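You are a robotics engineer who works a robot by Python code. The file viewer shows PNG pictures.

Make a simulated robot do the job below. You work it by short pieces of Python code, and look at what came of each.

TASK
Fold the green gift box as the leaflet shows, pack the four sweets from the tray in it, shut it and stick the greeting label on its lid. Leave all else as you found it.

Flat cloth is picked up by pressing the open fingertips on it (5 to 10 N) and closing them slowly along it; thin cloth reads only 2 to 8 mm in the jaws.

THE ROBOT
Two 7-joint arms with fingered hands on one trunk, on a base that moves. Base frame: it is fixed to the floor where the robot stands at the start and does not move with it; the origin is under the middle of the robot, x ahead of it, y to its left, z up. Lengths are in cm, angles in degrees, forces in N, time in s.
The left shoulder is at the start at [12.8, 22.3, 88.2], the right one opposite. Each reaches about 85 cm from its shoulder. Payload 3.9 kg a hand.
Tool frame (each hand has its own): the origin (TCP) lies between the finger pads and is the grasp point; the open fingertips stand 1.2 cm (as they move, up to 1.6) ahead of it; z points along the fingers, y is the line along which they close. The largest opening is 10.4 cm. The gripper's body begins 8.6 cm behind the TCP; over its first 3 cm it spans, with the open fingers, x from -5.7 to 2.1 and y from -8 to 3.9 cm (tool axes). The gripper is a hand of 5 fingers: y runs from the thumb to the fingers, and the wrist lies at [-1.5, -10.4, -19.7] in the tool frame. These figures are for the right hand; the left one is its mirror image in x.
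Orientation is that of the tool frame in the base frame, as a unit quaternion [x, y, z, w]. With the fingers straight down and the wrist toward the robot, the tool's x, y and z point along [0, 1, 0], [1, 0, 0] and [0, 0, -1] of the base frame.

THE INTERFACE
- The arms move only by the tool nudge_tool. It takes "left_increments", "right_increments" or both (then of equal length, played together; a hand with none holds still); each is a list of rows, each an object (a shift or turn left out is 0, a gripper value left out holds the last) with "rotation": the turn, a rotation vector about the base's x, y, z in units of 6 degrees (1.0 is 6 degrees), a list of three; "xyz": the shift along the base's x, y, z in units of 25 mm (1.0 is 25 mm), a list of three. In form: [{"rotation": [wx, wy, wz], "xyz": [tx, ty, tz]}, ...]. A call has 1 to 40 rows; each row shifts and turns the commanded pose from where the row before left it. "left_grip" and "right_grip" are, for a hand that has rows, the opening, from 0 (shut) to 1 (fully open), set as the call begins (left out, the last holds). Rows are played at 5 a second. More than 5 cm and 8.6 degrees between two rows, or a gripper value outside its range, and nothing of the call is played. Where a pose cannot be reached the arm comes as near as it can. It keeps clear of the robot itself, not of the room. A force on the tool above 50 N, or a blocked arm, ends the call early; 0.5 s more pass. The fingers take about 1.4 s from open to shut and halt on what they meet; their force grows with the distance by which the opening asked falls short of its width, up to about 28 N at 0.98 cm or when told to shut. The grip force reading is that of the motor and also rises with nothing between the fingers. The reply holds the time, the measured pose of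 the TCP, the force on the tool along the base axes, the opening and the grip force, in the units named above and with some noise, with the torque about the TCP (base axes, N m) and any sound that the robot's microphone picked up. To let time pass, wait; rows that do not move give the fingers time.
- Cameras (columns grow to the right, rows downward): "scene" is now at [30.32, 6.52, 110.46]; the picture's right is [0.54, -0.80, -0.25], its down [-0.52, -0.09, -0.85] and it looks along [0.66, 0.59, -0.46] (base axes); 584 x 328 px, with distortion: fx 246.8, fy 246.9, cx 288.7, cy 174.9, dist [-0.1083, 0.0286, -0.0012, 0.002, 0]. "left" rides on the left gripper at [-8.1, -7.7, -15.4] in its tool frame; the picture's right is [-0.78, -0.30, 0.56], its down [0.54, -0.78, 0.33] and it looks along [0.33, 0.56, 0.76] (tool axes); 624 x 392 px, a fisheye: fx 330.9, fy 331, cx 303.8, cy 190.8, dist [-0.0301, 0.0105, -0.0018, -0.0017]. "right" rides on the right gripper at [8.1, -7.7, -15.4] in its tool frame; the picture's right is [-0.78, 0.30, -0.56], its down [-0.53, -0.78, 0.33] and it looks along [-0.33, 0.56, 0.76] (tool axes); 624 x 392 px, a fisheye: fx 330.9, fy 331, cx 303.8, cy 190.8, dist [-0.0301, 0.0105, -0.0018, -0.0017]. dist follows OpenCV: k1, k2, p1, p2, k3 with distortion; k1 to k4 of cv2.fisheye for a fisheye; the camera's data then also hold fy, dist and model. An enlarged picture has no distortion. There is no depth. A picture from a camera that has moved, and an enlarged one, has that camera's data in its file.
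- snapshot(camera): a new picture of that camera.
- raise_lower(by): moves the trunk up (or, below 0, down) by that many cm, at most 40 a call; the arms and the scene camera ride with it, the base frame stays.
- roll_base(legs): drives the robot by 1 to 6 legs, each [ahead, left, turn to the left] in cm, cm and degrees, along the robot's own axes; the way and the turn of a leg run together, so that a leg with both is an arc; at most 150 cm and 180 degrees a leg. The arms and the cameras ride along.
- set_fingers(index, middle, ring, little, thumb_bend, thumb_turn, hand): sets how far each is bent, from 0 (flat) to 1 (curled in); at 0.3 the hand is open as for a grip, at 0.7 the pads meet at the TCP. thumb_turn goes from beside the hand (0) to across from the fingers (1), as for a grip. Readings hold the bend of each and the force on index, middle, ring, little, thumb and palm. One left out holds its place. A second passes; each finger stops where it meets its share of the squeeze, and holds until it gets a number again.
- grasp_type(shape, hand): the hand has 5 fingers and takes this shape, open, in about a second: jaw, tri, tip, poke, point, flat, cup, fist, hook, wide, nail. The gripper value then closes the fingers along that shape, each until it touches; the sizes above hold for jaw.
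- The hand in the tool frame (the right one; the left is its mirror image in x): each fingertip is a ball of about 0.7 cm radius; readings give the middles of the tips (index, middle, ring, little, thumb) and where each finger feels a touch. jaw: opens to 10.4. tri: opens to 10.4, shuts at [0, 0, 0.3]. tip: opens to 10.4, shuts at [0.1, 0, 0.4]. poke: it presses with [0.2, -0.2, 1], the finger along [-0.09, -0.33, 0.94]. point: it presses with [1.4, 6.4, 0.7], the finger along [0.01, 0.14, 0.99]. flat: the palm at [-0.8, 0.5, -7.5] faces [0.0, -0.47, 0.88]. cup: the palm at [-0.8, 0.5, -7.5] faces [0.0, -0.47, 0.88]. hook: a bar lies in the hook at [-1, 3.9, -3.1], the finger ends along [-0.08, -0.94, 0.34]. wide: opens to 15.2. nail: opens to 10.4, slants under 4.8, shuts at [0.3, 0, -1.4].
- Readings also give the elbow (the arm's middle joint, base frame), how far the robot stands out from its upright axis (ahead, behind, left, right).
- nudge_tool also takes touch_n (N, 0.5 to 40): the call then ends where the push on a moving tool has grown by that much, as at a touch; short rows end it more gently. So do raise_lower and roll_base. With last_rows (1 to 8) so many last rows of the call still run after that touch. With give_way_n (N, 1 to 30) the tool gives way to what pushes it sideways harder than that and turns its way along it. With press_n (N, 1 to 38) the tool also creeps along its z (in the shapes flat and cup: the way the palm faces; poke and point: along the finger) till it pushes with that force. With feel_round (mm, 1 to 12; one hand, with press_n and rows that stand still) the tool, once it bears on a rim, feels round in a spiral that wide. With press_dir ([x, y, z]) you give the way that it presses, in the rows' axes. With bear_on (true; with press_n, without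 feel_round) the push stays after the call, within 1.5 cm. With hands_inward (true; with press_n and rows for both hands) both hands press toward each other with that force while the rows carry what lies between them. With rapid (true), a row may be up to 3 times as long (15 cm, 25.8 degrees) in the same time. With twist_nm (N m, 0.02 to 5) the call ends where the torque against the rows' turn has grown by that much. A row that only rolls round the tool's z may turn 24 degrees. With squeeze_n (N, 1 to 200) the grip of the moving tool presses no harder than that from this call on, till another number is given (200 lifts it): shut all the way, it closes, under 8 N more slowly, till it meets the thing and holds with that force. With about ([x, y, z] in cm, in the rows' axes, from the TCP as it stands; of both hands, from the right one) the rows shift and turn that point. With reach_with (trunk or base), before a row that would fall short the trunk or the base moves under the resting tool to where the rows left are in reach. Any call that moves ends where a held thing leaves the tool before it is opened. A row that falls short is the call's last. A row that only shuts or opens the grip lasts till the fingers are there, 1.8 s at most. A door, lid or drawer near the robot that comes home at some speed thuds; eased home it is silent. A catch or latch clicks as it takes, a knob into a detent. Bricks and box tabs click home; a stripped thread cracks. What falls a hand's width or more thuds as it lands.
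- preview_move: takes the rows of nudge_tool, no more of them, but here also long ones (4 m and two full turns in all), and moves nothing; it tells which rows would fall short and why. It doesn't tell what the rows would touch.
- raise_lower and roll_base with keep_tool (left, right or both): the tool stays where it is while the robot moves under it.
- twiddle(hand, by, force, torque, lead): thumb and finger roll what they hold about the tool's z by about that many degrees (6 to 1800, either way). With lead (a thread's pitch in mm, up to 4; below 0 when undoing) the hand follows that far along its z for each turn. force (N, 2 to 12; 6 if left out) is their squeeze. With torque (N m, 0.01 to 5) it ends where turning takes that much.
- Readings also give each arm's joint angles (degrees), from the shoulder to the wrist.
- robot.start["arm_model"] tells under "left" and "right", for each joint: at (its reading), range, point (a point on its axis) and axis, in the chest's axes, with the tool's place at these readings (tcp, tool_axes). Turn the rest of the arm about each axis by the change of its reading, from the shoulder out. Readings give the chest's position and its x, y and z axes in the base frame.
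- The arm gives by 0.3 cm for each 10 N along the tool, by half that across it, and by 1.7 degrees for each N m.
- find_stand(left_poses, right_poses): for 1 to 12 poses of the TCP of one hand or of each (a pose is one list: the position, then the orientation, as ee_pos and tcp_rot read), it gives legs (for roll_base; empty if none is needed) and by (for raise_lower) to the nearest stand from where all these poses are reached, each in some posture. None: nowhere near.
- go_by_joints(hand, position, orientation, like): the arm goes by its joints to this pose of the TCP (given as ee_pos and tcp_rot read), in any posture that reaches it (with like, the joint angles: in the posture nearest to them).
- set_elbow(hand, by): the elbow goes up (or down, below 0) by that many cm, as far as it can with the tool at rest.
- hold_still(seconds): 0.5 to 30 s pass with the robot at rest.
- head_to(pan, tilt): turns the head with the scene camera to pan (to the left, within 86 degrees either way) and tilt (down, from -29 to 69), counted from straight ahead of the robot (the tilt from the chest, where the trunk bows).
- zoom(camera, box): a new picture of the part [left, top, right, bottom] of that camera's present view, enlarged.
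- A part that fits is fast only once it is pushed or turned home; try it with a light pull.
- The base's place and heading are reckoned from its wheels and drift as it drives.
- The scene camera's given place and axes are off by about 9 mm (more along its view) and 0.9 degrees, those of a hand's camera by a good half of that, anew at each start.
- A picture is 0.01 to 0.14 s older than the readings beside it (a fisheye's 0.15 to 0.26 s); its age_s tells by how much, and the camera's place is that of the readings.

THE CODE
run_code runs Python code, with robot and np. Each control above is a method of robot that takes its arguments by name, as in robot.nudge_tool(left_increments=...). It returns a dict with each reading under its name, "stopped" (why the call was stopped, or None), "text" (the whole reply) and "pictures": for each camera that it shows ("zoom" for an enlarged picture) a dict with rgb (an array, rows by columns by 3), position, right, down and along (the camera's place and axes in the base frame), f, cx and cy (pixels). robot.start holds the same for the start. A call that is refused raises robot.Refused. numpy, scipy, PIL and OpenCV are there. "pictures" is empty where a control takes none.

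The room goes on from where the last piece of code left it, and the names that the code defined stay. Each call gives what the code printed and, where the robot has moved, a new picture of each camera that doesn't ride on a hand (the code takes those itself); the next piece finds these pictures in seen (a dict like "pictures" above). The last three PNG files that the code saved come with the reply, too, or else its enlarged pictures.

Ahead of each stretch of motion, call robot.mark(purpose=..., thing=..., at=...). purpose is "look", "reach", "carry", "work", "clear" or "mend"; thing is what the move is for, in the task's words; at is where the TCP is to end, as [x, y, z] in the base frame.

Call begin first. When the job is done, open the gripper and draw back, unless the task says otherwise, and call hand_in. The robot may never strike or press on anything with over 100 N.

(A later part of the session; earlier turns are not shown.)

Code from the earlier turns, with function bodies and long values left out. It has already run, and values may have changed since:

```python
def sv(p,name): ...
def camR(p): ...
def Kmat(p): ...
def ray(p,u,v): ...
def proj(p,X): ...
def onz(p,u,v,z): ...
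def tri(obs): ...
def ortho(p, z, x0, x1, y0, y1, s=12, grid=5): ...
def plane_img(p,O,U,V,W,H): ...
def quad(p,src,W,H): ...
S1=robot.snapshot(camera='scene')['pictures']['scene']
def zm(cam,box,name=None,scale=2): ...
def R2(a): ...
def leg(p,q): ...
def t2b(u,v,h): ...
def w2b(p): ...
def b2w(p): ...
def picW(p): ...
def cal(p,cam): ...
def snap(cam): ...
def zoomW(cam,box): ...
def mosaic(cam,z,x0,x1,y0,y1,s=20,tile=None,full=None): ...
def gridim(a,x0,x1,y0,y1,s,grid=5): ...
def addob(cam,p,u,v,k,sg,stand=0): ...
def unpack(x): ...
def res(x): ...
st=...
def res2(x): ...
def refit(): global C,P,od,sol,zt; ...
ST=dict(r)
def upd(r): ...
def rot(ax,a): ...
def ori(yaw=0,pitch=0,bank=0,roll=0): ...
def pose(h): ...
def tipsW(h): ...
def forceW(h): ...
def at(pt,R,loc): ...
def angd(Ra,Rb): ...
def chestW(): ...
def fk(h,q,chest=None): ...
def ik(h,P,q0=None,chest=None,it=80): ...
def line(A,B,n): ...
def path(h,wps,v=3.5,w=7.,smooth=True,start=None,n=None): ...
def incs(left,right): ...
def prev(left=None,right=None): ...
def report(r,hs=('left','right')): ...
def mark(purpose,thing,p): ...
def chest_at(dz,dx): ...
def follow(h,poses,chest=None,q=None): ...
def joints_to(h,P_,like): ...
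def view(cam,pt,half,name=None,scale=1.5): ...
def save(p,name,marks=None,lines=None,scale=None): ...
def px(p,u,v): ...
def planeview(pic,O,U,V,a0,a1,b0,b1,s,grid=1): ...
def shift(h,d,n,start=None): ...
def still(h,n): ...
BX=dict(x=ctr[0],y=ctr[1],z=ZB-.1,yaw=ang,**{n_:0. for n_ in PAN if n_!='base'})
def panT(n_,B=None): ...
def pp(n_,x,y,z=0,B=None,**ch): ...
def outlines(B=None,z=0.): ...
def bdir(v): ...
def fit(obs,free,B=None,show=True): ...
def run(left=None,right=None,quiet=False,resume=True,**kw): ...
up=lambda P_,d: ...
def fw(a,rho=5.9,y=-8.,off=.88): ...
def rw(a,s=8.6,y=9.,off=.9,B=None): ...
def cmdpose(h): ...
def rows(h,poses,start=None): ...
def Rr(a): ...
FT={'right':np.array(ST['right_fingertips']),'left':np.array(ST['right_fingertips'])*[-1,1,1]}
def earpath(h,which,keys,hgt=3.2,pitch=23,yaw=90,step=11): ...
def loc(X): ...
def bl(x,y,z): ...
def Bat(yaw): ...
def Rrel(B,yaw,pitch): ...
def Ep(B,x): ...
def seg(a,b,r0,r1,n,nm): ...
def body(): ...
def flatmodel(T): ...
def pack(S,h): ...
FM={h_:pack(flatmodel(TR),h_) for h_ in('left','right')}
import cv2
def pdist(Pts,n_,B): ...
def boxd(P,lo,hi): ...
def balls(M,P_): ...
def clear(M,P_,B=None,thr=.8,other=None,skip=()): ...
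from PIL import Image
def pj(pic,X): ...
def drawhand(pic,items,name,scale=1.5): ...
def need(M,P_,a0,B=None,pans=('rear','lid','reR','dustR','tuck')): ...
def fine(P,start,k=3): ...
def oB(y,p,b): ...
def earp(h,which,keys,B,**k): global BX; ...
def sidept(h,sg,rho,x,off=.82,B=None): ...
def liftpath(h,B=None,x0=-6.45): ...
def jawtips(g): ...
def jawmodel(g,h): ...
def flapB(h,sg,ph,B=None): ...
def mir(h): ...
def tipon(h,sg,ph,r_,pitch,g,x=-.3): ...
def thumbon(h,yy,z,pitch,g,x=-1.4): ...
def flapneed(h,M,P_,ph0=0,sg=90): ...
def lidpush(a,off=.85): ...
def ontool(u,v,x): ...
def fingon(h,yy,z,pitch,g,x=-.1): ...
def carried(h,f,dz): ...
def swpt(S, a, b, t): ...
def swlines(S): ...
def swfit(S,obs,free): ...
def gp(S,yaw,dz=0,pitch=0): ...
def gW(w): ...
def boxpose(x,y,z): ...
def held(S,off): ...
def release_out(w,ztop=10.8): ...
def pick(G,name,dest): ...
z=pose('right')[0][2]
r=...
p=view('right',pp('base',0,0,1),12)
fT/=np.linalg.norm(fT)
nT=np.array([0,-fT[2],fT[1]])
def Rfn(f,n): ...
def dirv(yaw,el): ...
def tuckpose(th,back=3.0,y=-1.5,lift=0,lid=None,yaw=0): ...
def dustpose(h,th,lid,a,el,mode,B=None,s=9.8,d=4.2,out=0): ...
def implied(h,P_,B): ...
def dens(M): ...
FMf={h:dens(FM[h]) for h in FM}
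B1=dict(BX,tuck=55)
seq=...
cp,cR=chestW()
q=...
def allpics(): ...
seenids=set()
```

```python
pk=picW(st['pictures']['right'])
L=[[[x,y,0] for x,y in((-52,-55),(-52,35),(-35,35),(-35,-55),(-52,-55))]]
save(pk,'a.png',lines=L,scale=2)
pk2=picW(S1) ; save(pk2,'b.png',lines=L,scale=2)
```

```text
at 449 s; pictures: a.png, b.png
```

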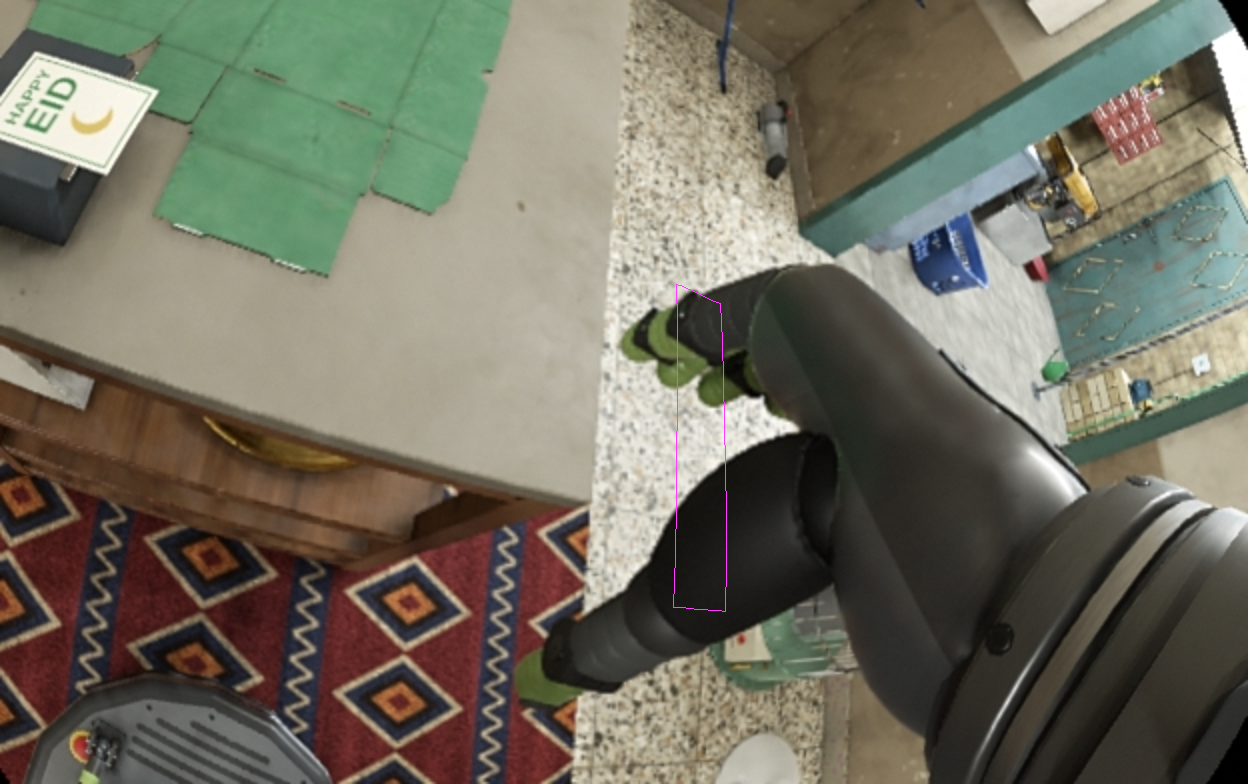

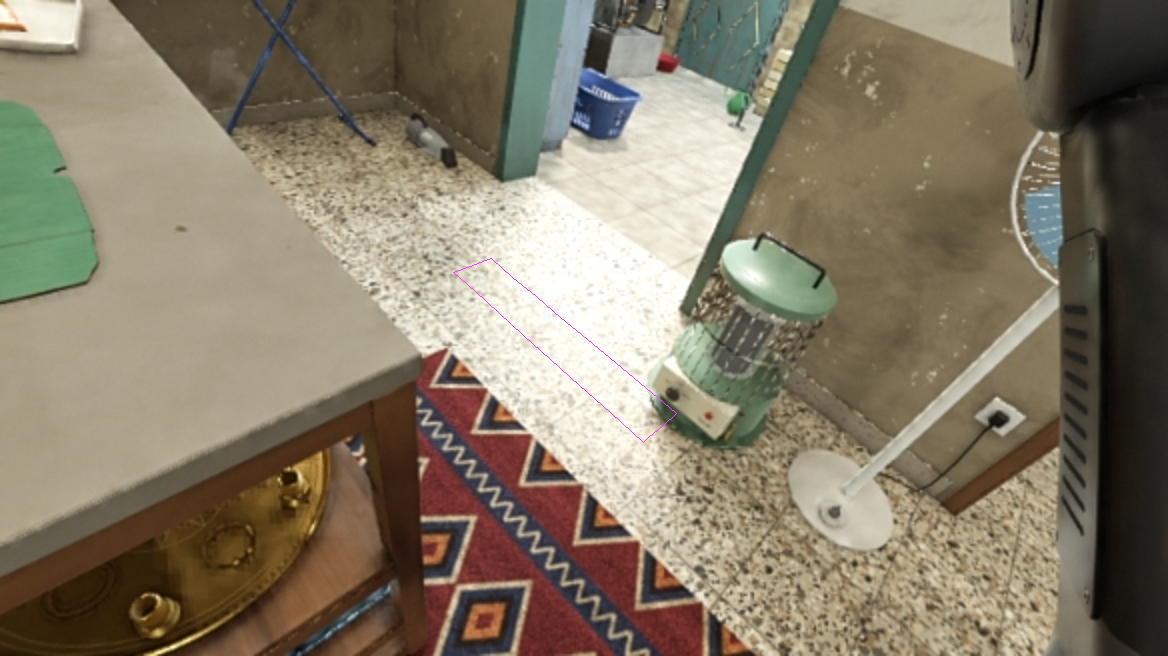

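```python
for uv in((648,385),(665,420),(700,442),(740,448),(683,312)): print(onz(*px(pk2,*uv),0).round(0))
def dustpose(h,th,lid,a,el,b,mode,B=None,s=9.0,d=4.3,out=0,solve=True):
    sg=1 if h=='left' else -1; nm='dustL' if h=='left' else 'dustR'; B=dict(B or BX); B[nm]=th; B['lid']=lid
    f=dirv(B['yaw']-sg*a,-el); n=np.cross([0,0,1.],f)*(-sg); n/=np.linalg.norm(n); upv=np.cross(f,n)*(-sg); n=n*np.cos(np.radians(b))+upv*np.sin(np.radians(b)); R=Rfn(f,n)
    if mode=='edge': P_=at(pp(nm,15.65+s,sg*17.95,0,B),R,FT[h][1]-fT*2.4+nT*.85)
    else: P_=at(pp(nm,15.65+s,sg*(11.15+d),-.82,B),R,FT[h][1])
    if solve:
        P_=up(P_,-n*1.5)
        for k in range(40):
            dd=(pdist(balls(FMf[h],P_),nm,B)[0]-FMf[h][1]).min()
            if abs(dd)<.01: break
            P_=up(P_,n*dd)
    return up(P_,[0,sg*out,0])
def touching(h,P_,nm,B,thr=.35):
    d,L=pdist(balls(FMf[h],P_),nm,B); d=d-FMf[h][1]; o={}
    for i in np.argsort(d):
        if d[i]<thr and FMf[h][2][i] not in o: o[FMf[h][2][i]]=(round(d[i],1),round(L[i,0]-15.65,1),round(abs(L[i,1])-11.15,1))
    return ' '.join('%s%s'%(k[:3],tuple(map(float,v))) for k,v in o.items())
seq=[(-4,1.3,30,20,4,'edge',8.8),(15,1.3,28,20,4,'edge',8.8),(35,1.3,24,20,4,'edge',8.8),(55,1.3,18,20,4,'edge',8.8),(72,1.3,14,20,4,'edge',8.8),(88,3,18,23,7,'face',9.3),(97,8,24,26,10,'face',9.8),(97,25,31,33,17,'face',10.2),(97,42,36,40,22,'face',10.5),(97,53,38,44,25,'face',10.6)]
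dp=lambda h,x,B,**k: dustpose(h,*x[:6],B=B,s=x[6],**k)
for dx,dz in((-10,0),):
  ch=(cp+[dx,21.0,dz],cR)
  for h in('right','left'):
    PP=[dp(h,x,B1) for x in seq]; nm='dustL' if h=='left' else 'dustR'
    q,e,ea,J=ik(h,PP[0],None,ch)
    for x,P_,(q,e,ea,J) in zip(seq,PP,follow(h,PP,ch,q)):
        Bn=dict(B1,lid=x[1],dustL=x[0],dustR=x[0])
        print(h,x[:2],q.round(0),round(e,1),touching(h,P_,nm,Bn),clear(FM[h],P_,Bn,1.5,skip=('dustL','dustR')))
  PP=[tuckpose(t,back=2.4,y=-3) for t in(0,20,40,60,80,100)]
  q,e,ea,J=ik('right',PP[0],None,ch)
  for t,P_,(q,e,ea,J) in zip((0,20,40,60,80,100),PP,follow('right',PP,ch,q)): print(t,P_[0].round(1),q.round(0),round(e,1),round(ea,1),J[5].round(0),clear(FM['right'],P_,dict(BX,tuck=t),1.2))
```

```text
[-54.  22.   0.]
[-47.  34.   0.]
[-49.  46.   0.]
[-58.  55.   0.]
[-96.   6.   0.]
right (-4, 1.3) [ 69.  64. -60. 113.  79. -27. 100.] 0.0 rin(0.0, 6.6, 7.6) ind(0.1, 11.3, 7.8) mid(0.2, 8.9, 7.9) []
right (15, 1.3) [ 65.  66. -56. 119.  68. -29. 112.] 0.0 rin(0.0, 6.6, 7.5) ind(0.1, 11.3, 7.7) mid(0.2, 8.8, 7.7) []
right (35, 1.3) [ 56.  63. -47. 126.  52. -37. 126.] 0.0 rin(0.0, 6.6, 7.3) ind(0.1, 11.3, 7.6) mid(0.3, 8.8, 7.4) []
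right (55, 1.3) [ 46.  51. -35. 133.  38. -55. 132.] 0.0 rin(0.0, 6.6, 7.1) ind(0.2, 11.3, 7.4) mid(0.3, 8.8, 7.1) []
right (72, 1.3) [ 40.  37. -29. 136.  29. -69. 128.] 0.0 rin(0.0, 6.6, 7.0) ind(0.2, 11.3, 7.1) mid(0.3, 8.8, 6.9) []
right (88, 3) [ 42.  31. -24. 135.  36. -76. 124.] 0.0 mid(0.0, 9.4, 4.4) rin(0.0, 7.7, 6.2) ind(0.1, 12.0, 4.6) []
right (97, 8) [ 44.  31. -20. 134.  46. -78. 122.] 0.0 mid(0.0, 9.9, 4.4) ind(0.1, 12.5, 4.1) []
right (97, 25) [ 45.  35. -18. 134.  59. -81. 126.] 0.0 mid(0.0, 10.3, 4.4) ind(0.1, 12.5, 3.0) ['tuck/thumbtip 1.4-']
right (97, 42) [ 48.  39. -20. 132.  67. -82. 131.] 0.0 ind(0.0, 12.0, 2.2) mid(0.1, 10.6, 4.4) ['lid/thumbtip 1.3+']
right (97, 53) [ 49.  42. -24. 132.  70. -80. 133.] 0.0 ind(0.0, 11.5, 1.9) mid(0.1, 10.7, 4.4) ['lid/index 1.2+']
left (-4, 1.3) [ 88.  66. -87. 111.  90. -15.  95.] 0.0 rin(0.0, 6.6, 7.6) ind(0.1, 11.3, 7.8) mid(0.2, 8.9, 7.9) []
left (15, 1.3) [ 81.  69. -79. 117.  70. -18. 114.] 0.0 rin(0.0, 6.6, 7.5) ind(0.1, 11.3, 7.7) mid(0.2, 8.8, 7.7) []
left (35, 1.3) [ 66.  67. -62. 125.  50. -28. 132.] 0.0 rin(0.0, 6.6, 7.3) ind(0.1, 11.3, 7.6) mid(0.3, 8.8, 7.4) []
left (55, 1.3) [ 50.  57. -43. 132.  37. -46. 138.] 0.0 rin(0.0, 6.6, 7.1) ind(0.2, 11.3, 7.4) mid(0.3, 8.8, 7.1) []
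left (72, 1.3) [ 41.  42. -31. 135.  30. -62. 132.] 0.0 rin(0.0, 6.6, 7.0) ind(0.2, 11.3, 7.1) mid(0.3, 8.8, 6.9) []
left (88, 3) [ 42.  35. -25. 134.  38. -70. 126.] 0.0 mid(0.0, 9.4, 4.4) rin(0.0, 7.7, 6.2) ind(0.1, 12.0, 4.6) []
left (97, 8) [ 42.  34. -20. 133.  49. -73. 122.] 0.0 mid(0.0, 9.9, 4.4) ind(0.1, 12.5, 4.1) []
left (97, 25) [ 43.  37. -17. 133.  61. -76. 125.] 0.0 mid(0.0, 10.3, 4.4) ind(0.1, 12.5, 3.0) ['tuck/thumbtip 1.4-']
left (97, 42) [ 45.  41. -19. 132.  69. -78. 128.] 0.0 ind(0.0, 12.0, 2.2) mid(0.1, 10.6, 4.4) ['lid/thumbtip 1.3+']
left (97, 53) [ 46.  43. -22. 131.  71. -77. 131.] 0.0 ind(0.0, 11.5, 1.9) mid(0.1, 10.7, 4.4) ['lid/index 1.2+']
0 [ 49.5  -2.6 105.5] [119.  22. -92. 104.  58. -86.  84.] 0.0 0.0 [ 34.  -4. 121.] ['tuck/index -0.2-']
20 [ 48.   -2.6 104. ] [118.  23. -96. 115.  44. -89.  94.] 0.0 0.0 [ 30.  -4. 117.] ['tuck/index -0.2-']
40 [ 47.   -2.6 101.9] [113.  22. -99. 122.  28. -96. 102.] 0.0 0.0 [ 27.  -4. 111.] ['tuck/index -0.2-']
60 [46.5 -2.6 99.4] [ 103.   21. -102.  126.    8. -103.  102.] 0.0 0.0 [ 25.  -4. 105.] ['tuck/index -0.2-']
80 [46.3 -2.6 96.8] [  88.   22.  -98.  125.  -12. -105.   94.] 0.0 0.0 [ 24.  -4. 100.] ['tuck/index -0.2-']
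100 [47.1 -2.6 94. ] [ 70.  23. -90. 121. -33. -97.  85.] 0.0 0.0 [25. -4. 95.] ['tuck/index -0.2-']
at 449 s; pictures: none, as the robot has not moved
```

```python
print(ST['robot x, y, heading'], b2w(list(ST['robot x, y, heading'][:2])+[0]))
mark('reach','green gift box lid',pose('right')[0])
r=upd(robot.roll_base(legs=[[-9.5,19.0,0]],keep_tool='both')); report(r)
print(ST['robot x, y, heading'], b2w(list(ST['robot x, y, heading'][:2])+[0]), chestW()[0], ST['left_joint angles'], ST['right_joint angles'])
pA=view('scene',pp('base',0,0,3),17); save(pA,'a.png',lines=outlines(BX),scale=2)
pB=view('scene',pp('lid',27,0,0),24); save(pB,'b.png',lines=outlines(BX),scale=2)
pC=snap('left'); save(pC,'c.png',lines=outlines(BX),scale=2)
```

```text
[122.32, -25.98, 108.0] [  4.53 -19.7    0.  ]
t 453.6 stopped: None
  >> stops so far: 1, the hardest at 54 N
  left p [33.54 32.08 95.42] z [ 0.1  -0.14 -0.98] y [ 0.57 -0.81  0.17] F [-0.    0.32 -0.4 ] w 4.71 ff [0.0, 0.0, 0.0, 0.1, 0.1, 0.0]
  right p [46.26  3.72 91.01] z [ 0.  0. -1.] y [0.01 1.   0.  ] F [ 0.69  0.2  -0.3 ] w 5.87 ff [0.0, 0.0, 0.0, 0.0, 0.0, 0.1]
[106.29, -40.84, 107.8] [-4.72  0.11  0.  ] [ -6.59   0.27 109.29] [129.8, 90.8, -115.6, 116.0, 118.2, -57.4, -35.2] [91.0, 17.9, -78.6, 74.5, 104.1, -67.6, -36.6]
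at 454 s; pictures: scene, a.png, b.png, c.png
```

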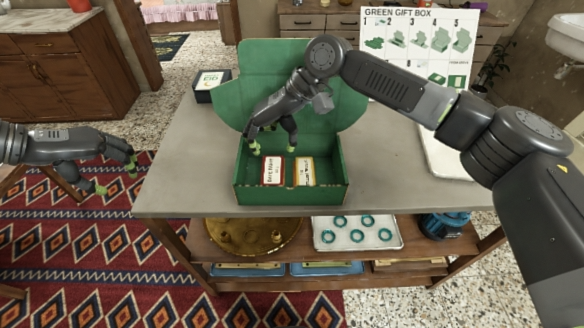

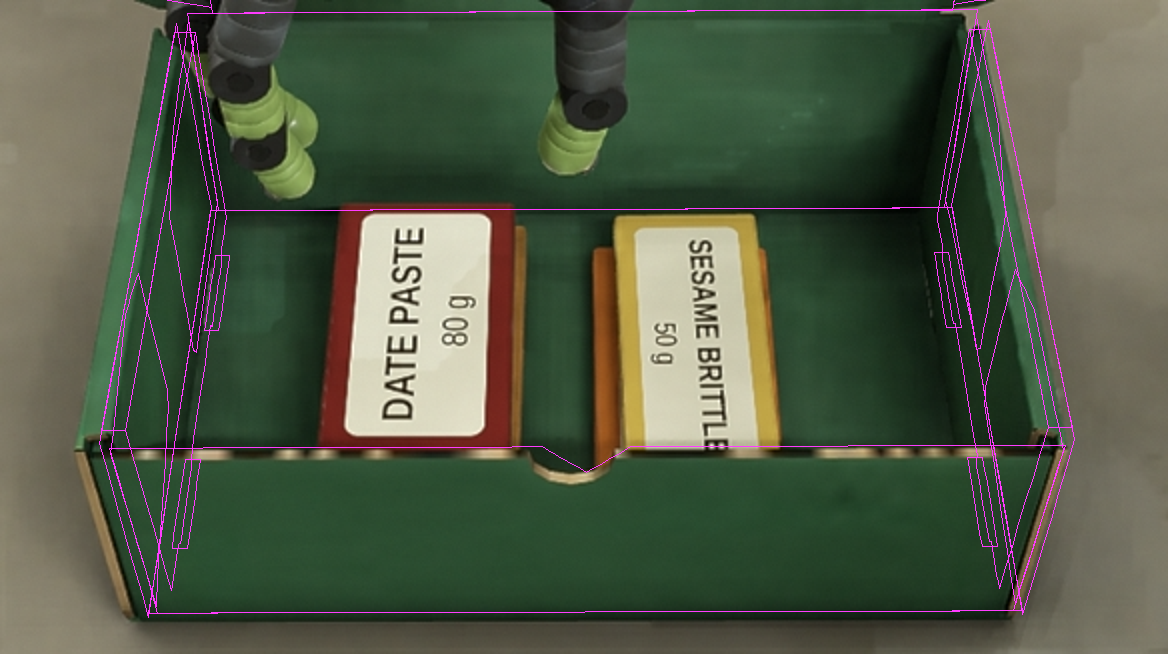

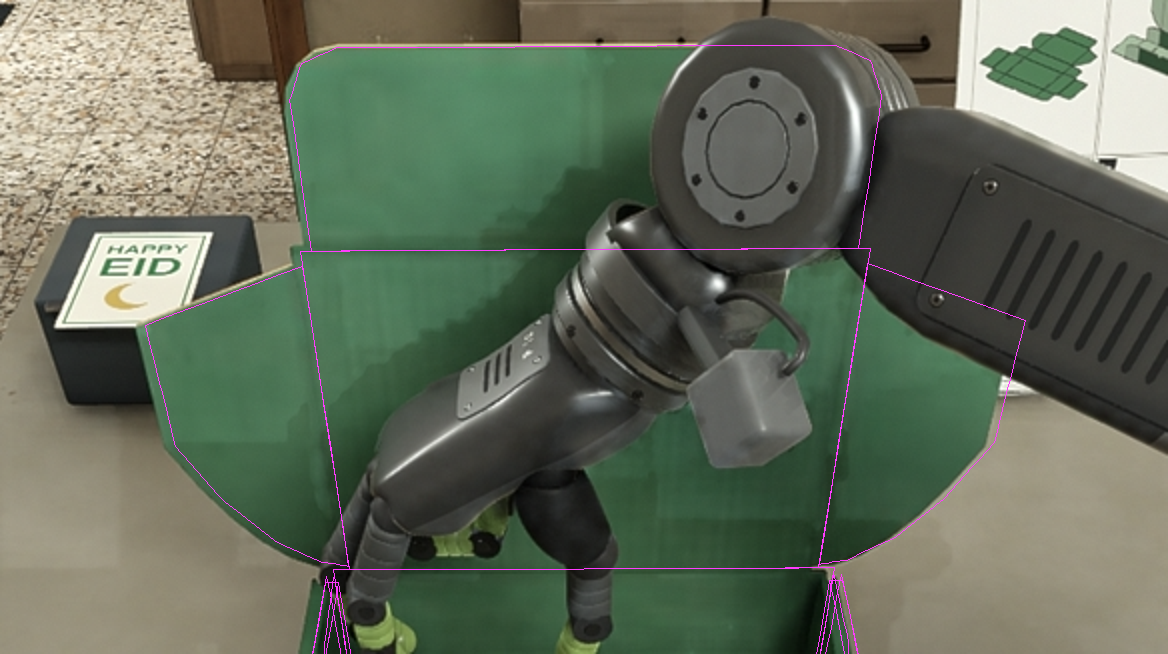

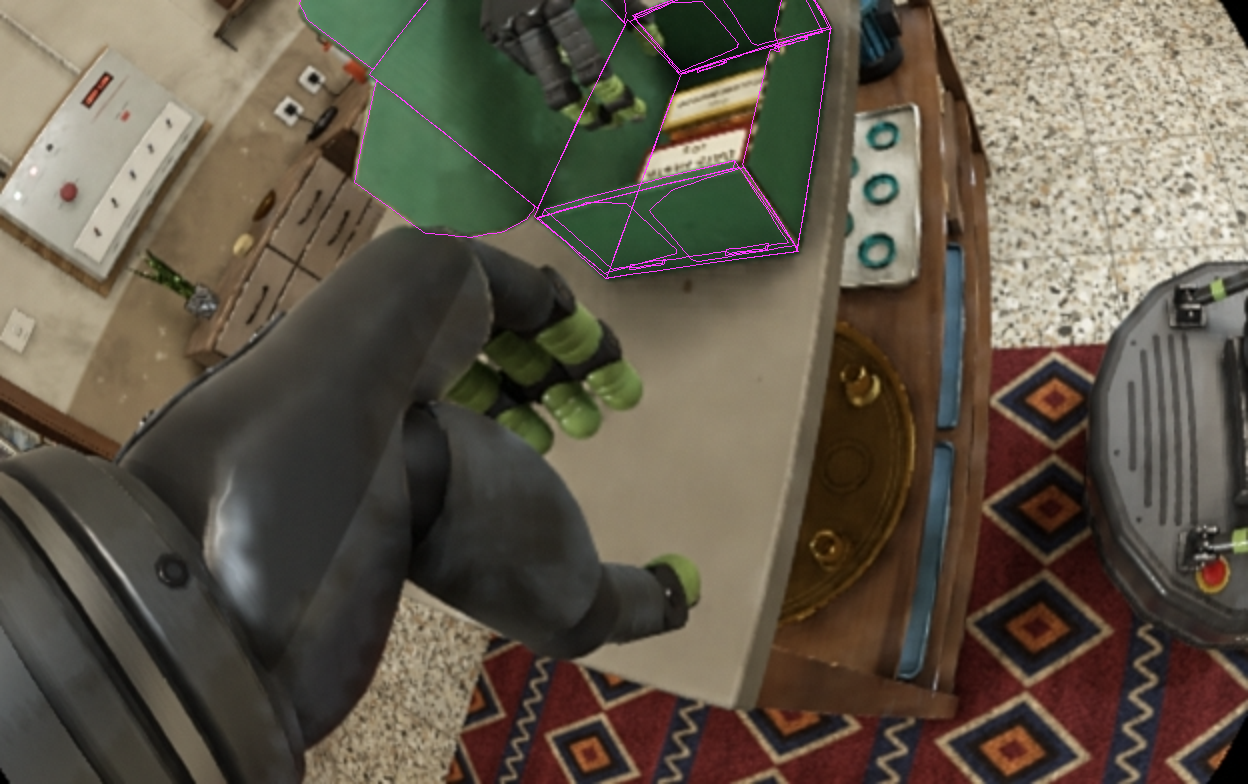

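```python
pC=view('left',pp('base',2,12,7),15); save(pC,'a.png',lines=outlines(BX),scale=1.8)
pD=snap('right'); save(pD,'b.png',lines=outlines(BX),scale=2)
```

```text
at 454 s; pictures: a.png, b.png
```

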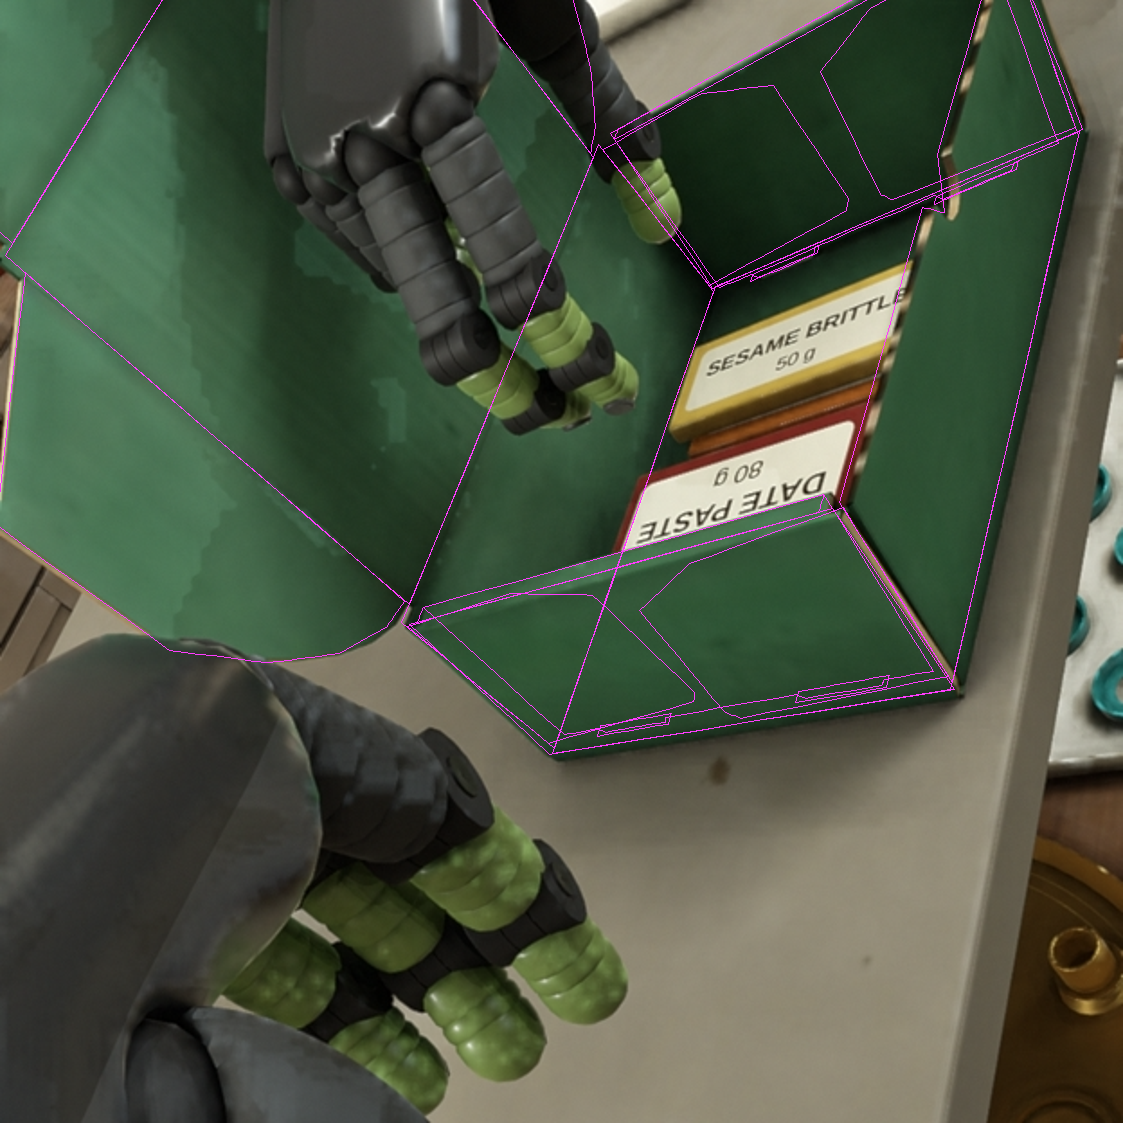

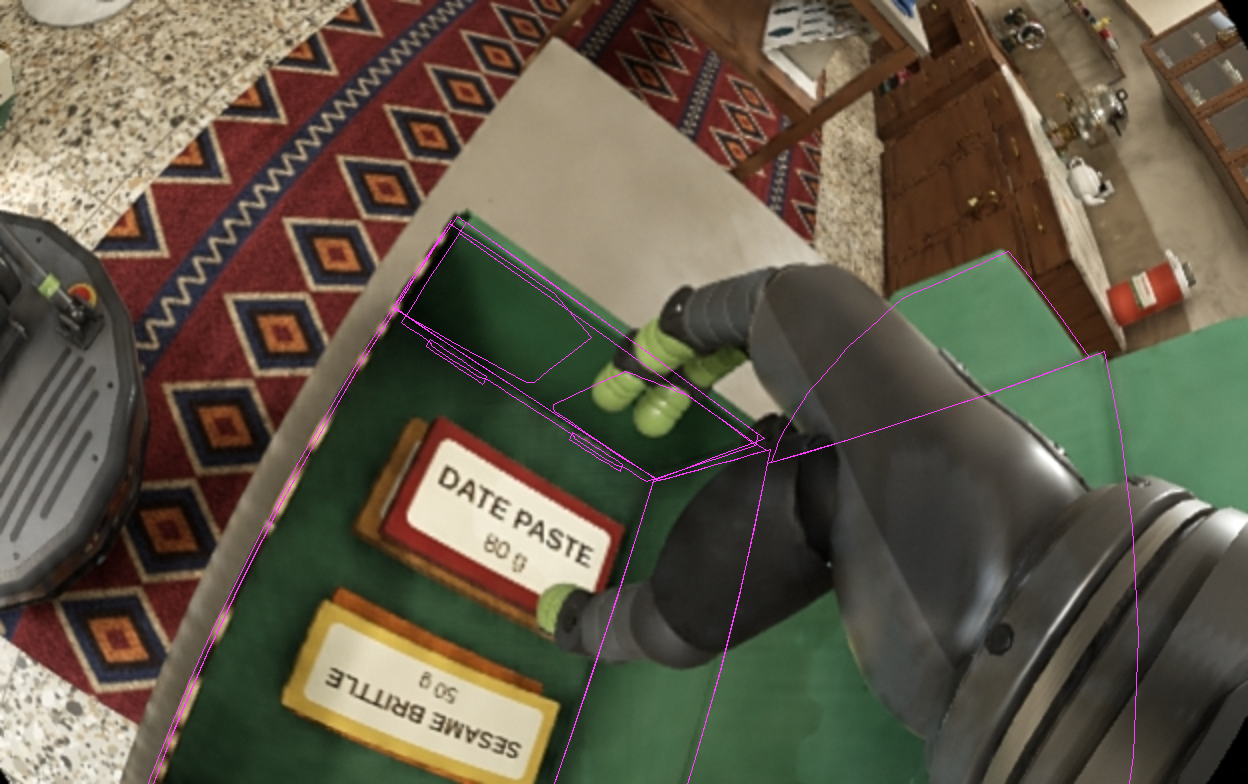

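```python
obs=[(px(pA,131,614),'base',-7.87,12.15),(px(pA,1010,612),'base',-7.87,-12.15),(px(pA,92,453),'front',-15.6,11.9),(px(pA,1050,452),'front',-15.6,-11.9),(px(pA,569,476),'front',-14.5,0),(px(pA,962,14),'rear',15.65,-11.9),
(px(pB,138,324),'dustL',27.9,17.95),(px(pB,293,249),'lid',30.9,11.15),(px(pC,959,691),'base',-7.87,12.15),(px(pC,556,756),'base',7.87,12.15),(px(pC,1086,131),'base',-7.87,-12.15),(px(pC,22,276),'dustL',30.3,11.15),(px(pC,410,607),'lid',15.65,11.15),(px(pC,849,508),'front',-15.6,11.9)]
fit(obs,['x','y','yaw','front','rear','lid','dustL']); BX['dustL']=0.
T0=tuckpose(0,back=2.5,y=-2.5); pre=up(T0,[.8,0,2.2])
P=path('right',[(np.array([43.,1.5,100.]),ori(62,4)),(np.array([43.,-1,108.]),ori(25,14)),pre],v=3.6)
r=prev(right=P); print(len(P))
for k,P_ in enumerate(P): 
    c=clear(FM['right'],P_,BX,1.8)
    if c: print(k,P_[0].round(1),c)
print(clear(FM['right'],pose('right'),BX,3))
Q=[tuckpose(t,back=2.5,y=-2.5) for t in np.linspace(0,100,14)]
r=prev(right=P+Q)
```

```text
{'x': 46.33, 'y': -0.32, 'yaw': -0.65, 'front': 88.23, 'rear': 84.93, 'lid': 0.82, 'dustL': -1.51} res [0.22 0.16 0.1  0.09 0.15 0.17 0.02 0.12 0.21 0.17 0.12 0.11 0.13 0.12]
PREVIEW every row is in reach
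right fingertips at the last pose, as now bent (base frame): [[89.6, 15.6, 108.2], [91.3, 16.2, 108.3], [94.5, 11.0, 112.6], [95.7, 11.0, 113.3], [92.5, 9.0, 106.2]]
16
13 [ 46.7  -1.6 107.9] ['tuck/middle 1.3+']
14 [ 48.6  -1.7 107.8] ['tuck/index 1.5-']
['lid/little 2.9+', 'dustL/little 2.9+']
PREVIEW every row is in reach
right fingertips at the last pose, as now bent (base frame): [[90.9, 11.1, 97.0], [92.7, 11.7, 97.0], [96.3, 5.2, 96.3], [97.6, 4.8, 96.5], [92.9, 7.7, 90.6]]
at 454 s; pictures: scene
```

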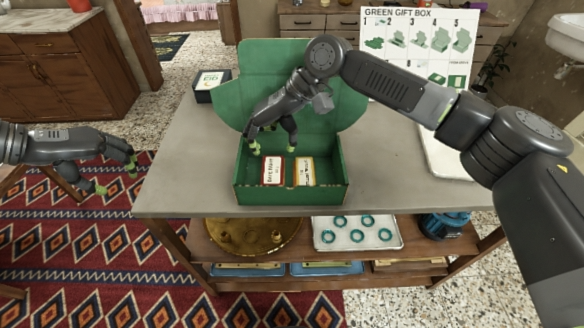

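```python
mark('reach','tuck flap of the lid',pre[0])
upd(robot.grasp_type(shape='flat',hand='right'))
P=path('right',[(np.array([43.,1.5,100.]),ori(62,4)),(np.array([43.,-1,108.6]),ori(25,14)),up(pre,[-.3,0,.2])],v=3.6)
r=run(right=P); print(tipsW('right'))
p=view('left',pp('tuck',35,0,0),14); save(p,'a.png',lines=outlines(BX),scale=1.3) if p else None
q=view('right',pp('tuck',38,-2,0),9); save(q,'b.png',lines=outlines(BX),scale=1.3)
```

```text
t 458.7 stopped: None
  >> right joints allow a turn about the tool's z of: [110.0, -160.0]
  >> stops so far: 1, the hardest at 54 N
  right p [ 50.3   -1.71 107.87] z [ 0.3  -0.01 -0.95] y [ 0.95 -0.01  0.3 ] F [-0.02 -0.73 -0.3 ] w 0.0 ff [0.0, 0.0, 0.0, 0.1, 0.0, 0.1]
[[ 58.76  -0.57 113.1 ]
 [ 59.88  -2.9  112.93]
 [ 58.83  -5.15 113.14]
 [ 56.24  -7.31 113.34]
 [ 54.25   2.24 114.  ]]
at 459 s; pictures: scene, a.png, b.png
```

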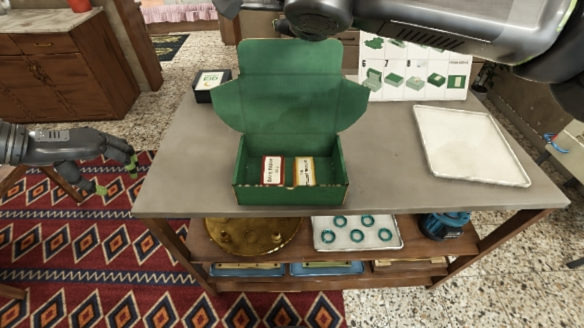

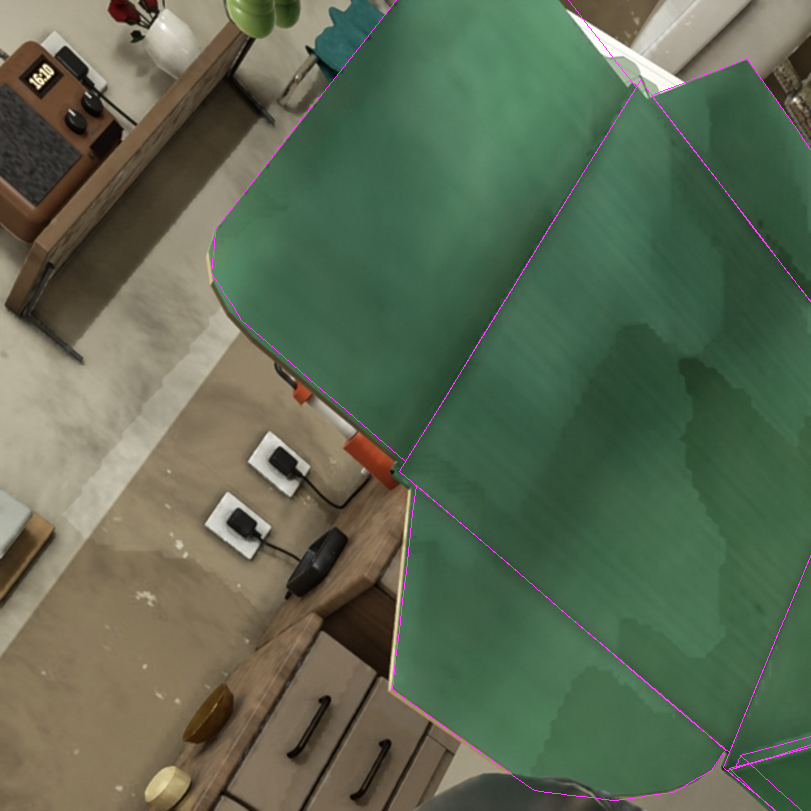

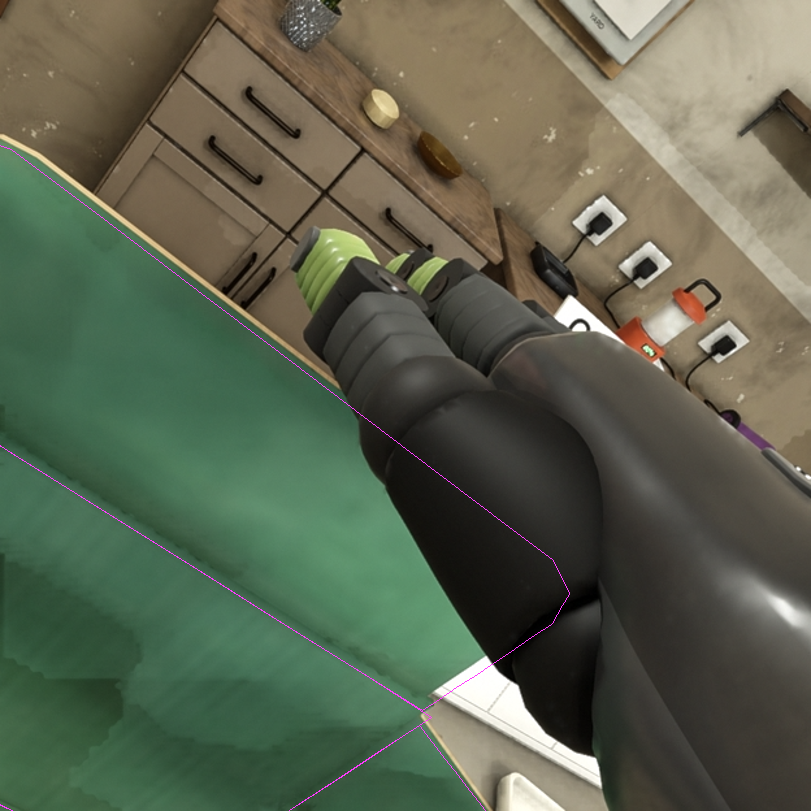

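```python
z1=zoomW('scene',[356,58,416,100]); save(z1,'a.png',scale=2)
z2=zoomW('scene',[412,58,474,100]); save(z2,'b.png',scale=2)
print([k for k in('a','b','Z1','Z2','z1','z2','z3','z4')]); 
for k in('z3','z4'): print(globals()[k]['rgb'].shape)
Image.fromarray(np.vstack([globals()[k]['rgb'] for k in('z3','z4')])).resize((1168,1308)).save('c.png')
```

```text
['a', 'b', 'Z1', 'Z2', 'z1', 'z2', 'z3', 'z4']
(327, 584, 3)
(327, 584, 3)
at 459 s; pictures: a.png, b.png, c.png
```

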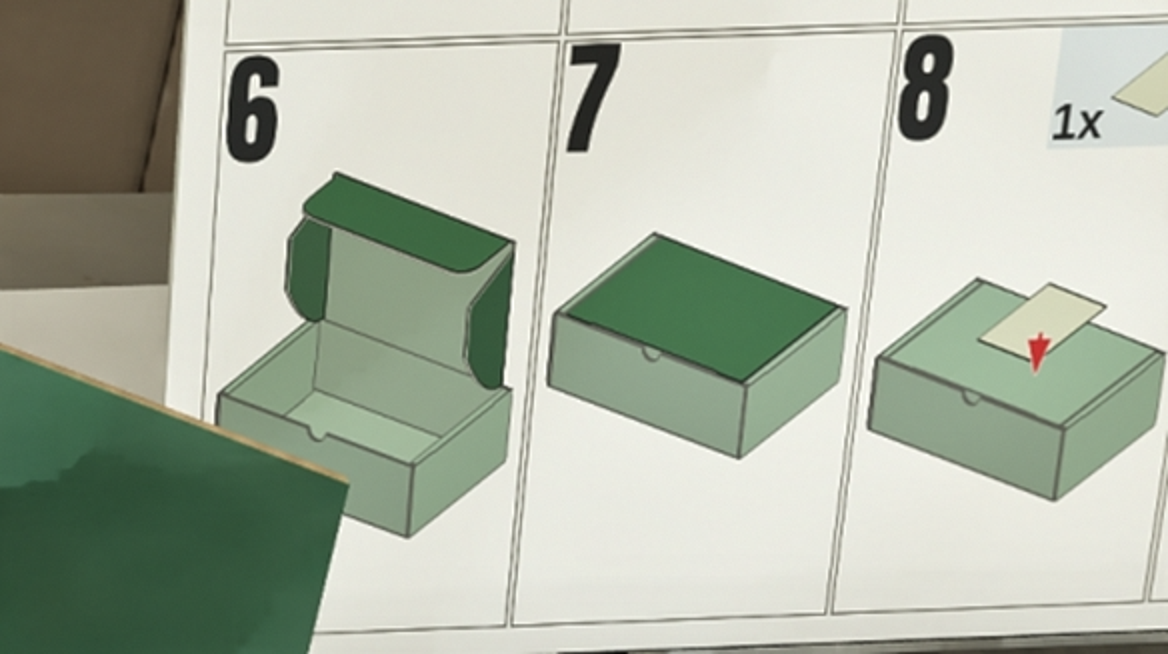

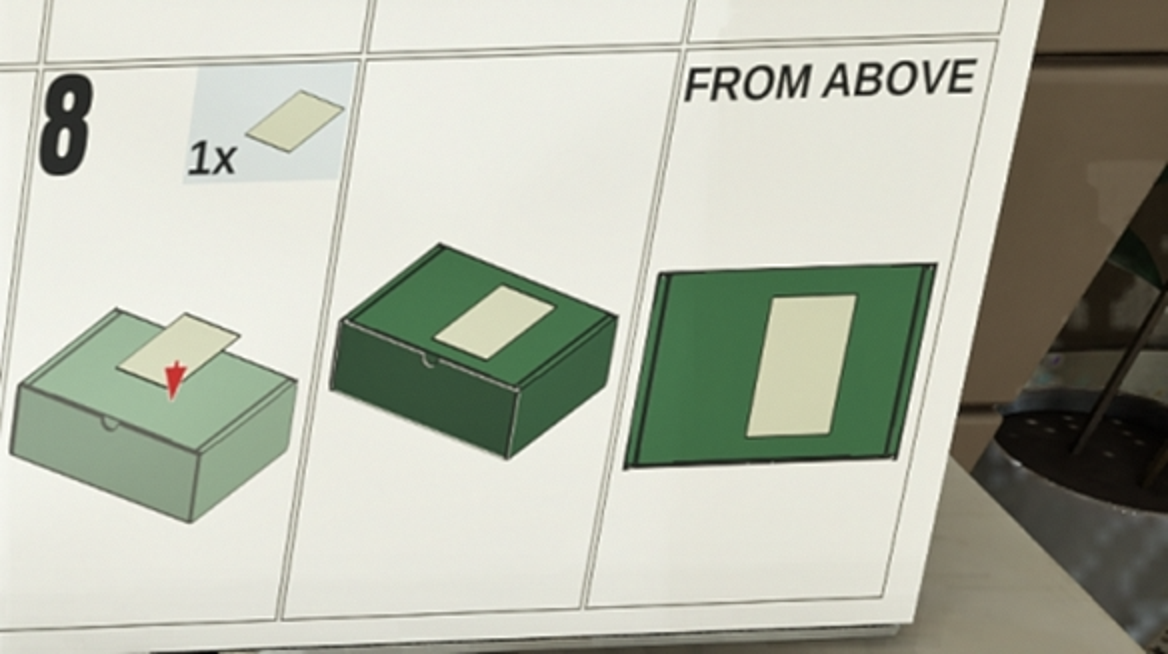

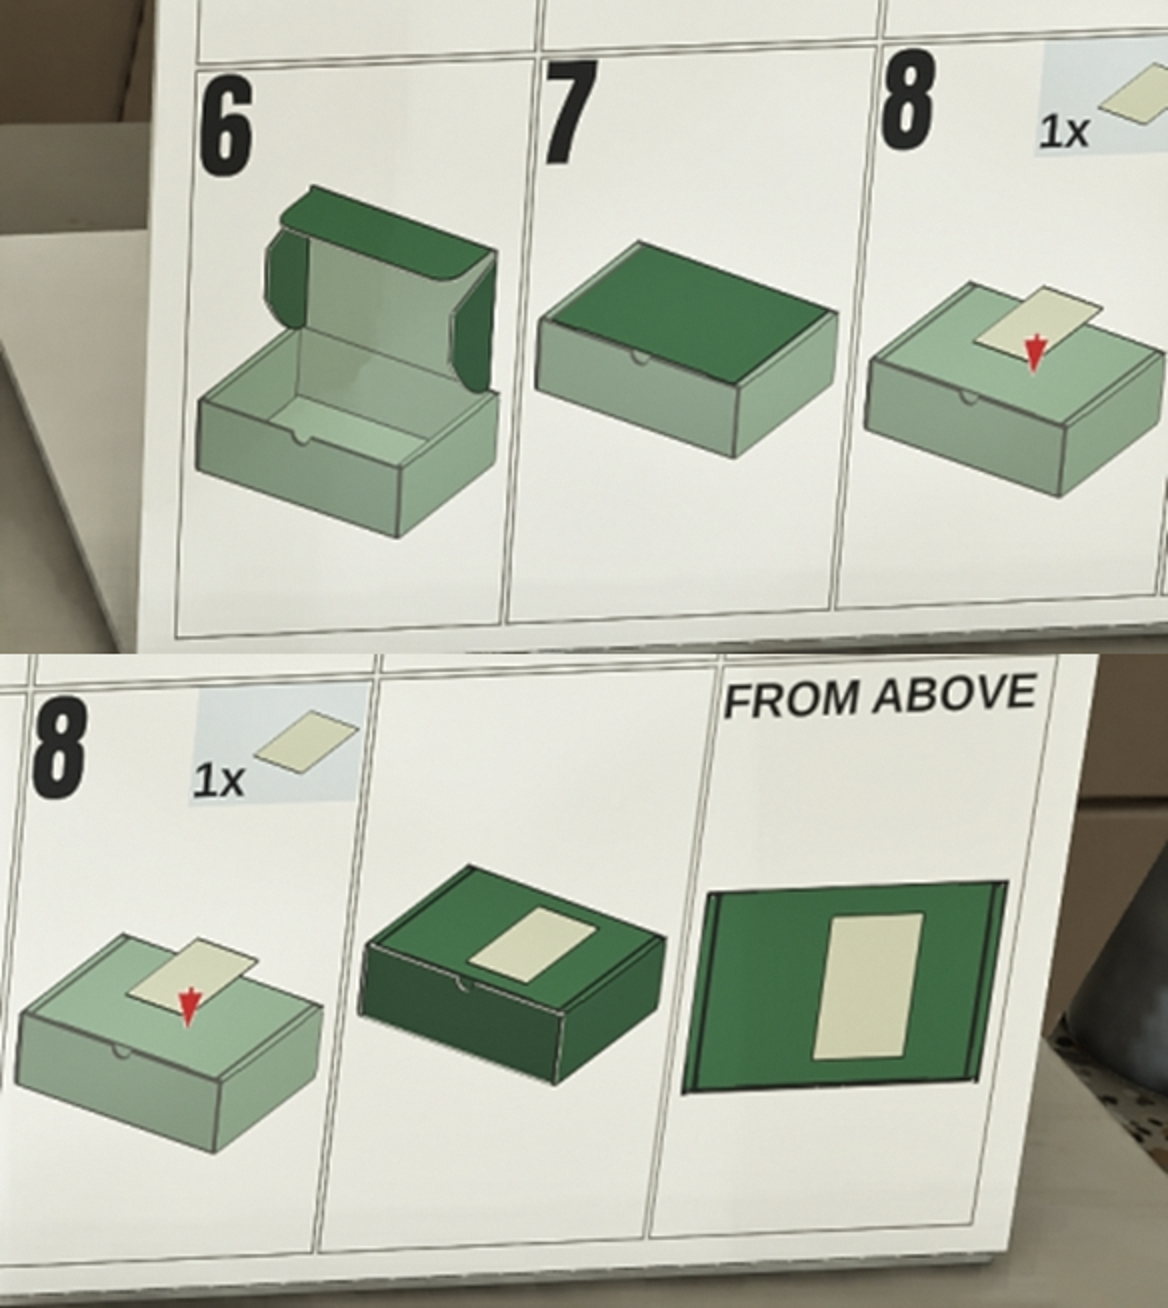

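```python
Hm=cv2.getPerspectiveTransform(np.float32([(660,272),(937,263),(895,458),(625,468)]),np.float32([(8,12.25),(8,-12.25),(-8,-12.25),(-8,12.25)]))
LABT=cv2.perspectiveTransform(np.float32([[(772,297),(857,295),(829,435),(746,438)]]),Hm)[0]; print(LABT,LABT.mean(0))
tk=lambda t,l,**k: tuckpose(t,back=2.5,y=-2.5,lid=l,**k)
mark('work','tuck flap of the lid',tk(100,2)[0])
P=path('right',[tk(0,.8,lift=.45),tk(8,2.5,lift=.1),tk(20,3.5),tk(32,3.5),tk(46,3)],v=1.3,w=4)
r=run(right=P); print(len(P))
p=view('left',pp('tuck',33,0,0),14); B_=dict(BX,tuck=46,lid=3); save(p,'a.png',lines=outlines(B_),scale=1.3)
q=view('scene',pp('lid',27,0,0),24); save(q,'b.png',lines=outlines(B_),scale=1.6)
```

```text
[[ 5.69  1.89]
 [ 5.63 -5.68]
 [-5.85 -5.75]
 [-5.85  1.76]] [-0.09 -1.95]
t 461.2 stopped: None
  >> right_touch: [[1.21, 9.35, -2.74], [-1.06, 9.18, -2.89], [-3.32, 9.45, -2.83], -, -]
  >> right joints allow a turn about the tool's z of: [60.0, -90.0]
  >> stops so far: 1, the hardest at 54 N
  right p [ 45.94  -1.72 102.07] z [ 0.67 -0.   -0.74] y [ 0.74 -0.01  0.67] F [-1.3   0.52 13.8 ] w 0.0 ff [7.3, 1.8, 4.9, 0.0, 0.1, 0.0]
10
at 461 s; pictures: scene, a.png, b.png
```

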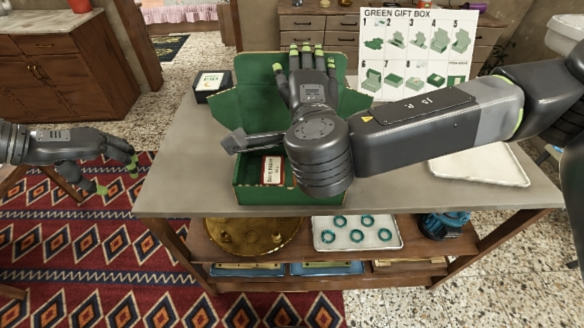

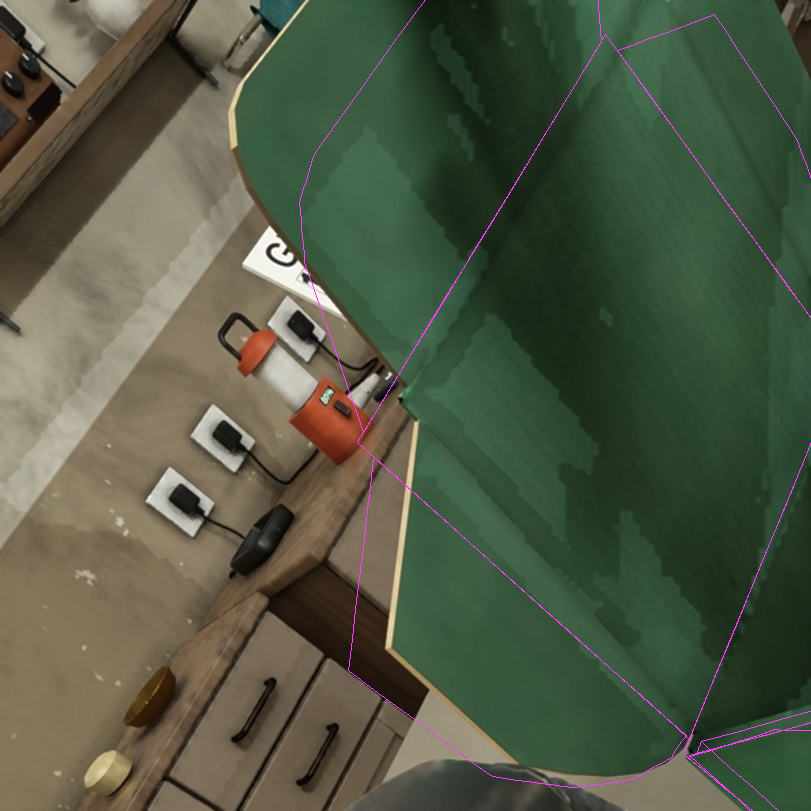

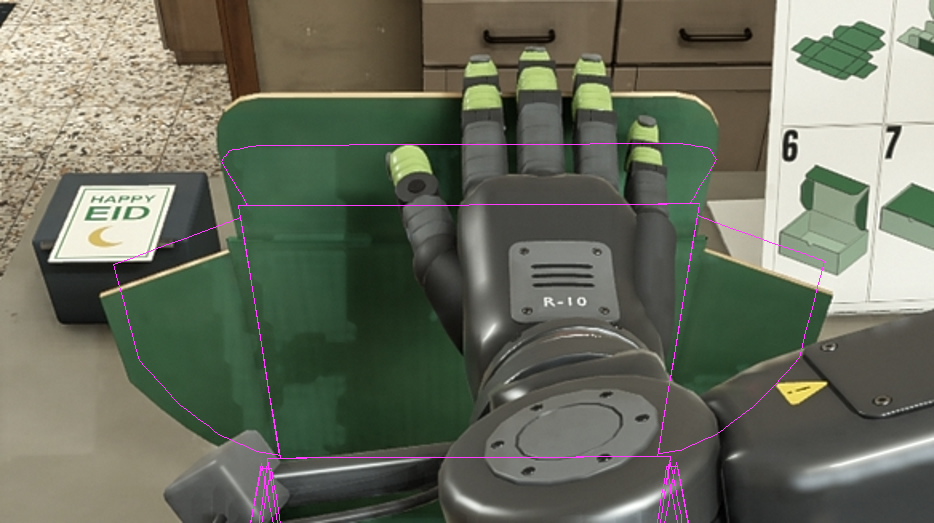

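```python
B_=dict(BX,lid=12)
obs=[(px(q,101,294),'dustL',27.9,17.95),(px(q,831,291),'dustR',27.9,-17.95),(px(q,229,239),'lid',30.9,11.15),(px(q,708,238),'lid',30.9,-11.15),(px(q,259,96),'tuck',38.1,8.8),(px(q,677,95),'tuck',38.1,-8.8),
(px(p,389,648),'dustL',27.9,17.95),(px(p,416,421),'dustL',30.3,11.15),(px(p,400,399),'lid',30.9,11.15),(px(p,233,112),'tuck',37.6,10.1),(px(p,233,148),'tuck',36.4,10.7),(px(p,693,743),'lid',15.65,11.15)]
fit(obs,['rear','lid','tuck','dustL','dustR'],B=B_)
save(p,'a.png',lines=outlines(B_),scale=1.3)
r=upd(robot.hold_still(seconds=.5)) if False else None
print(ST['right_moment'],ST['right_bend'],tipsW('right'))
```

```text
{'rear': 90.05, 'lid': 6.87, 'tuck': 5.87, 'dustL': 0.22, 'dustR': -0.84} res [0.08 0.23 0.06 0.02 0.29 0.37 0.11 0.21 0.28 0.63 1.31 0.44]
[0.85, 0.2, 0.01] [0.0, 0.0, 0.0, 0.01, 0.7, 0.0] [[ 51.49  -0.64 110.93]
 [ 52.47  -2.88 110.85]
 [ 51.54  -5.07 110.85]
 [ 49.1   -7.17 109.56]
 [ 46.97   2.23 109.29]]
at 461 s; pictures: a.png
```

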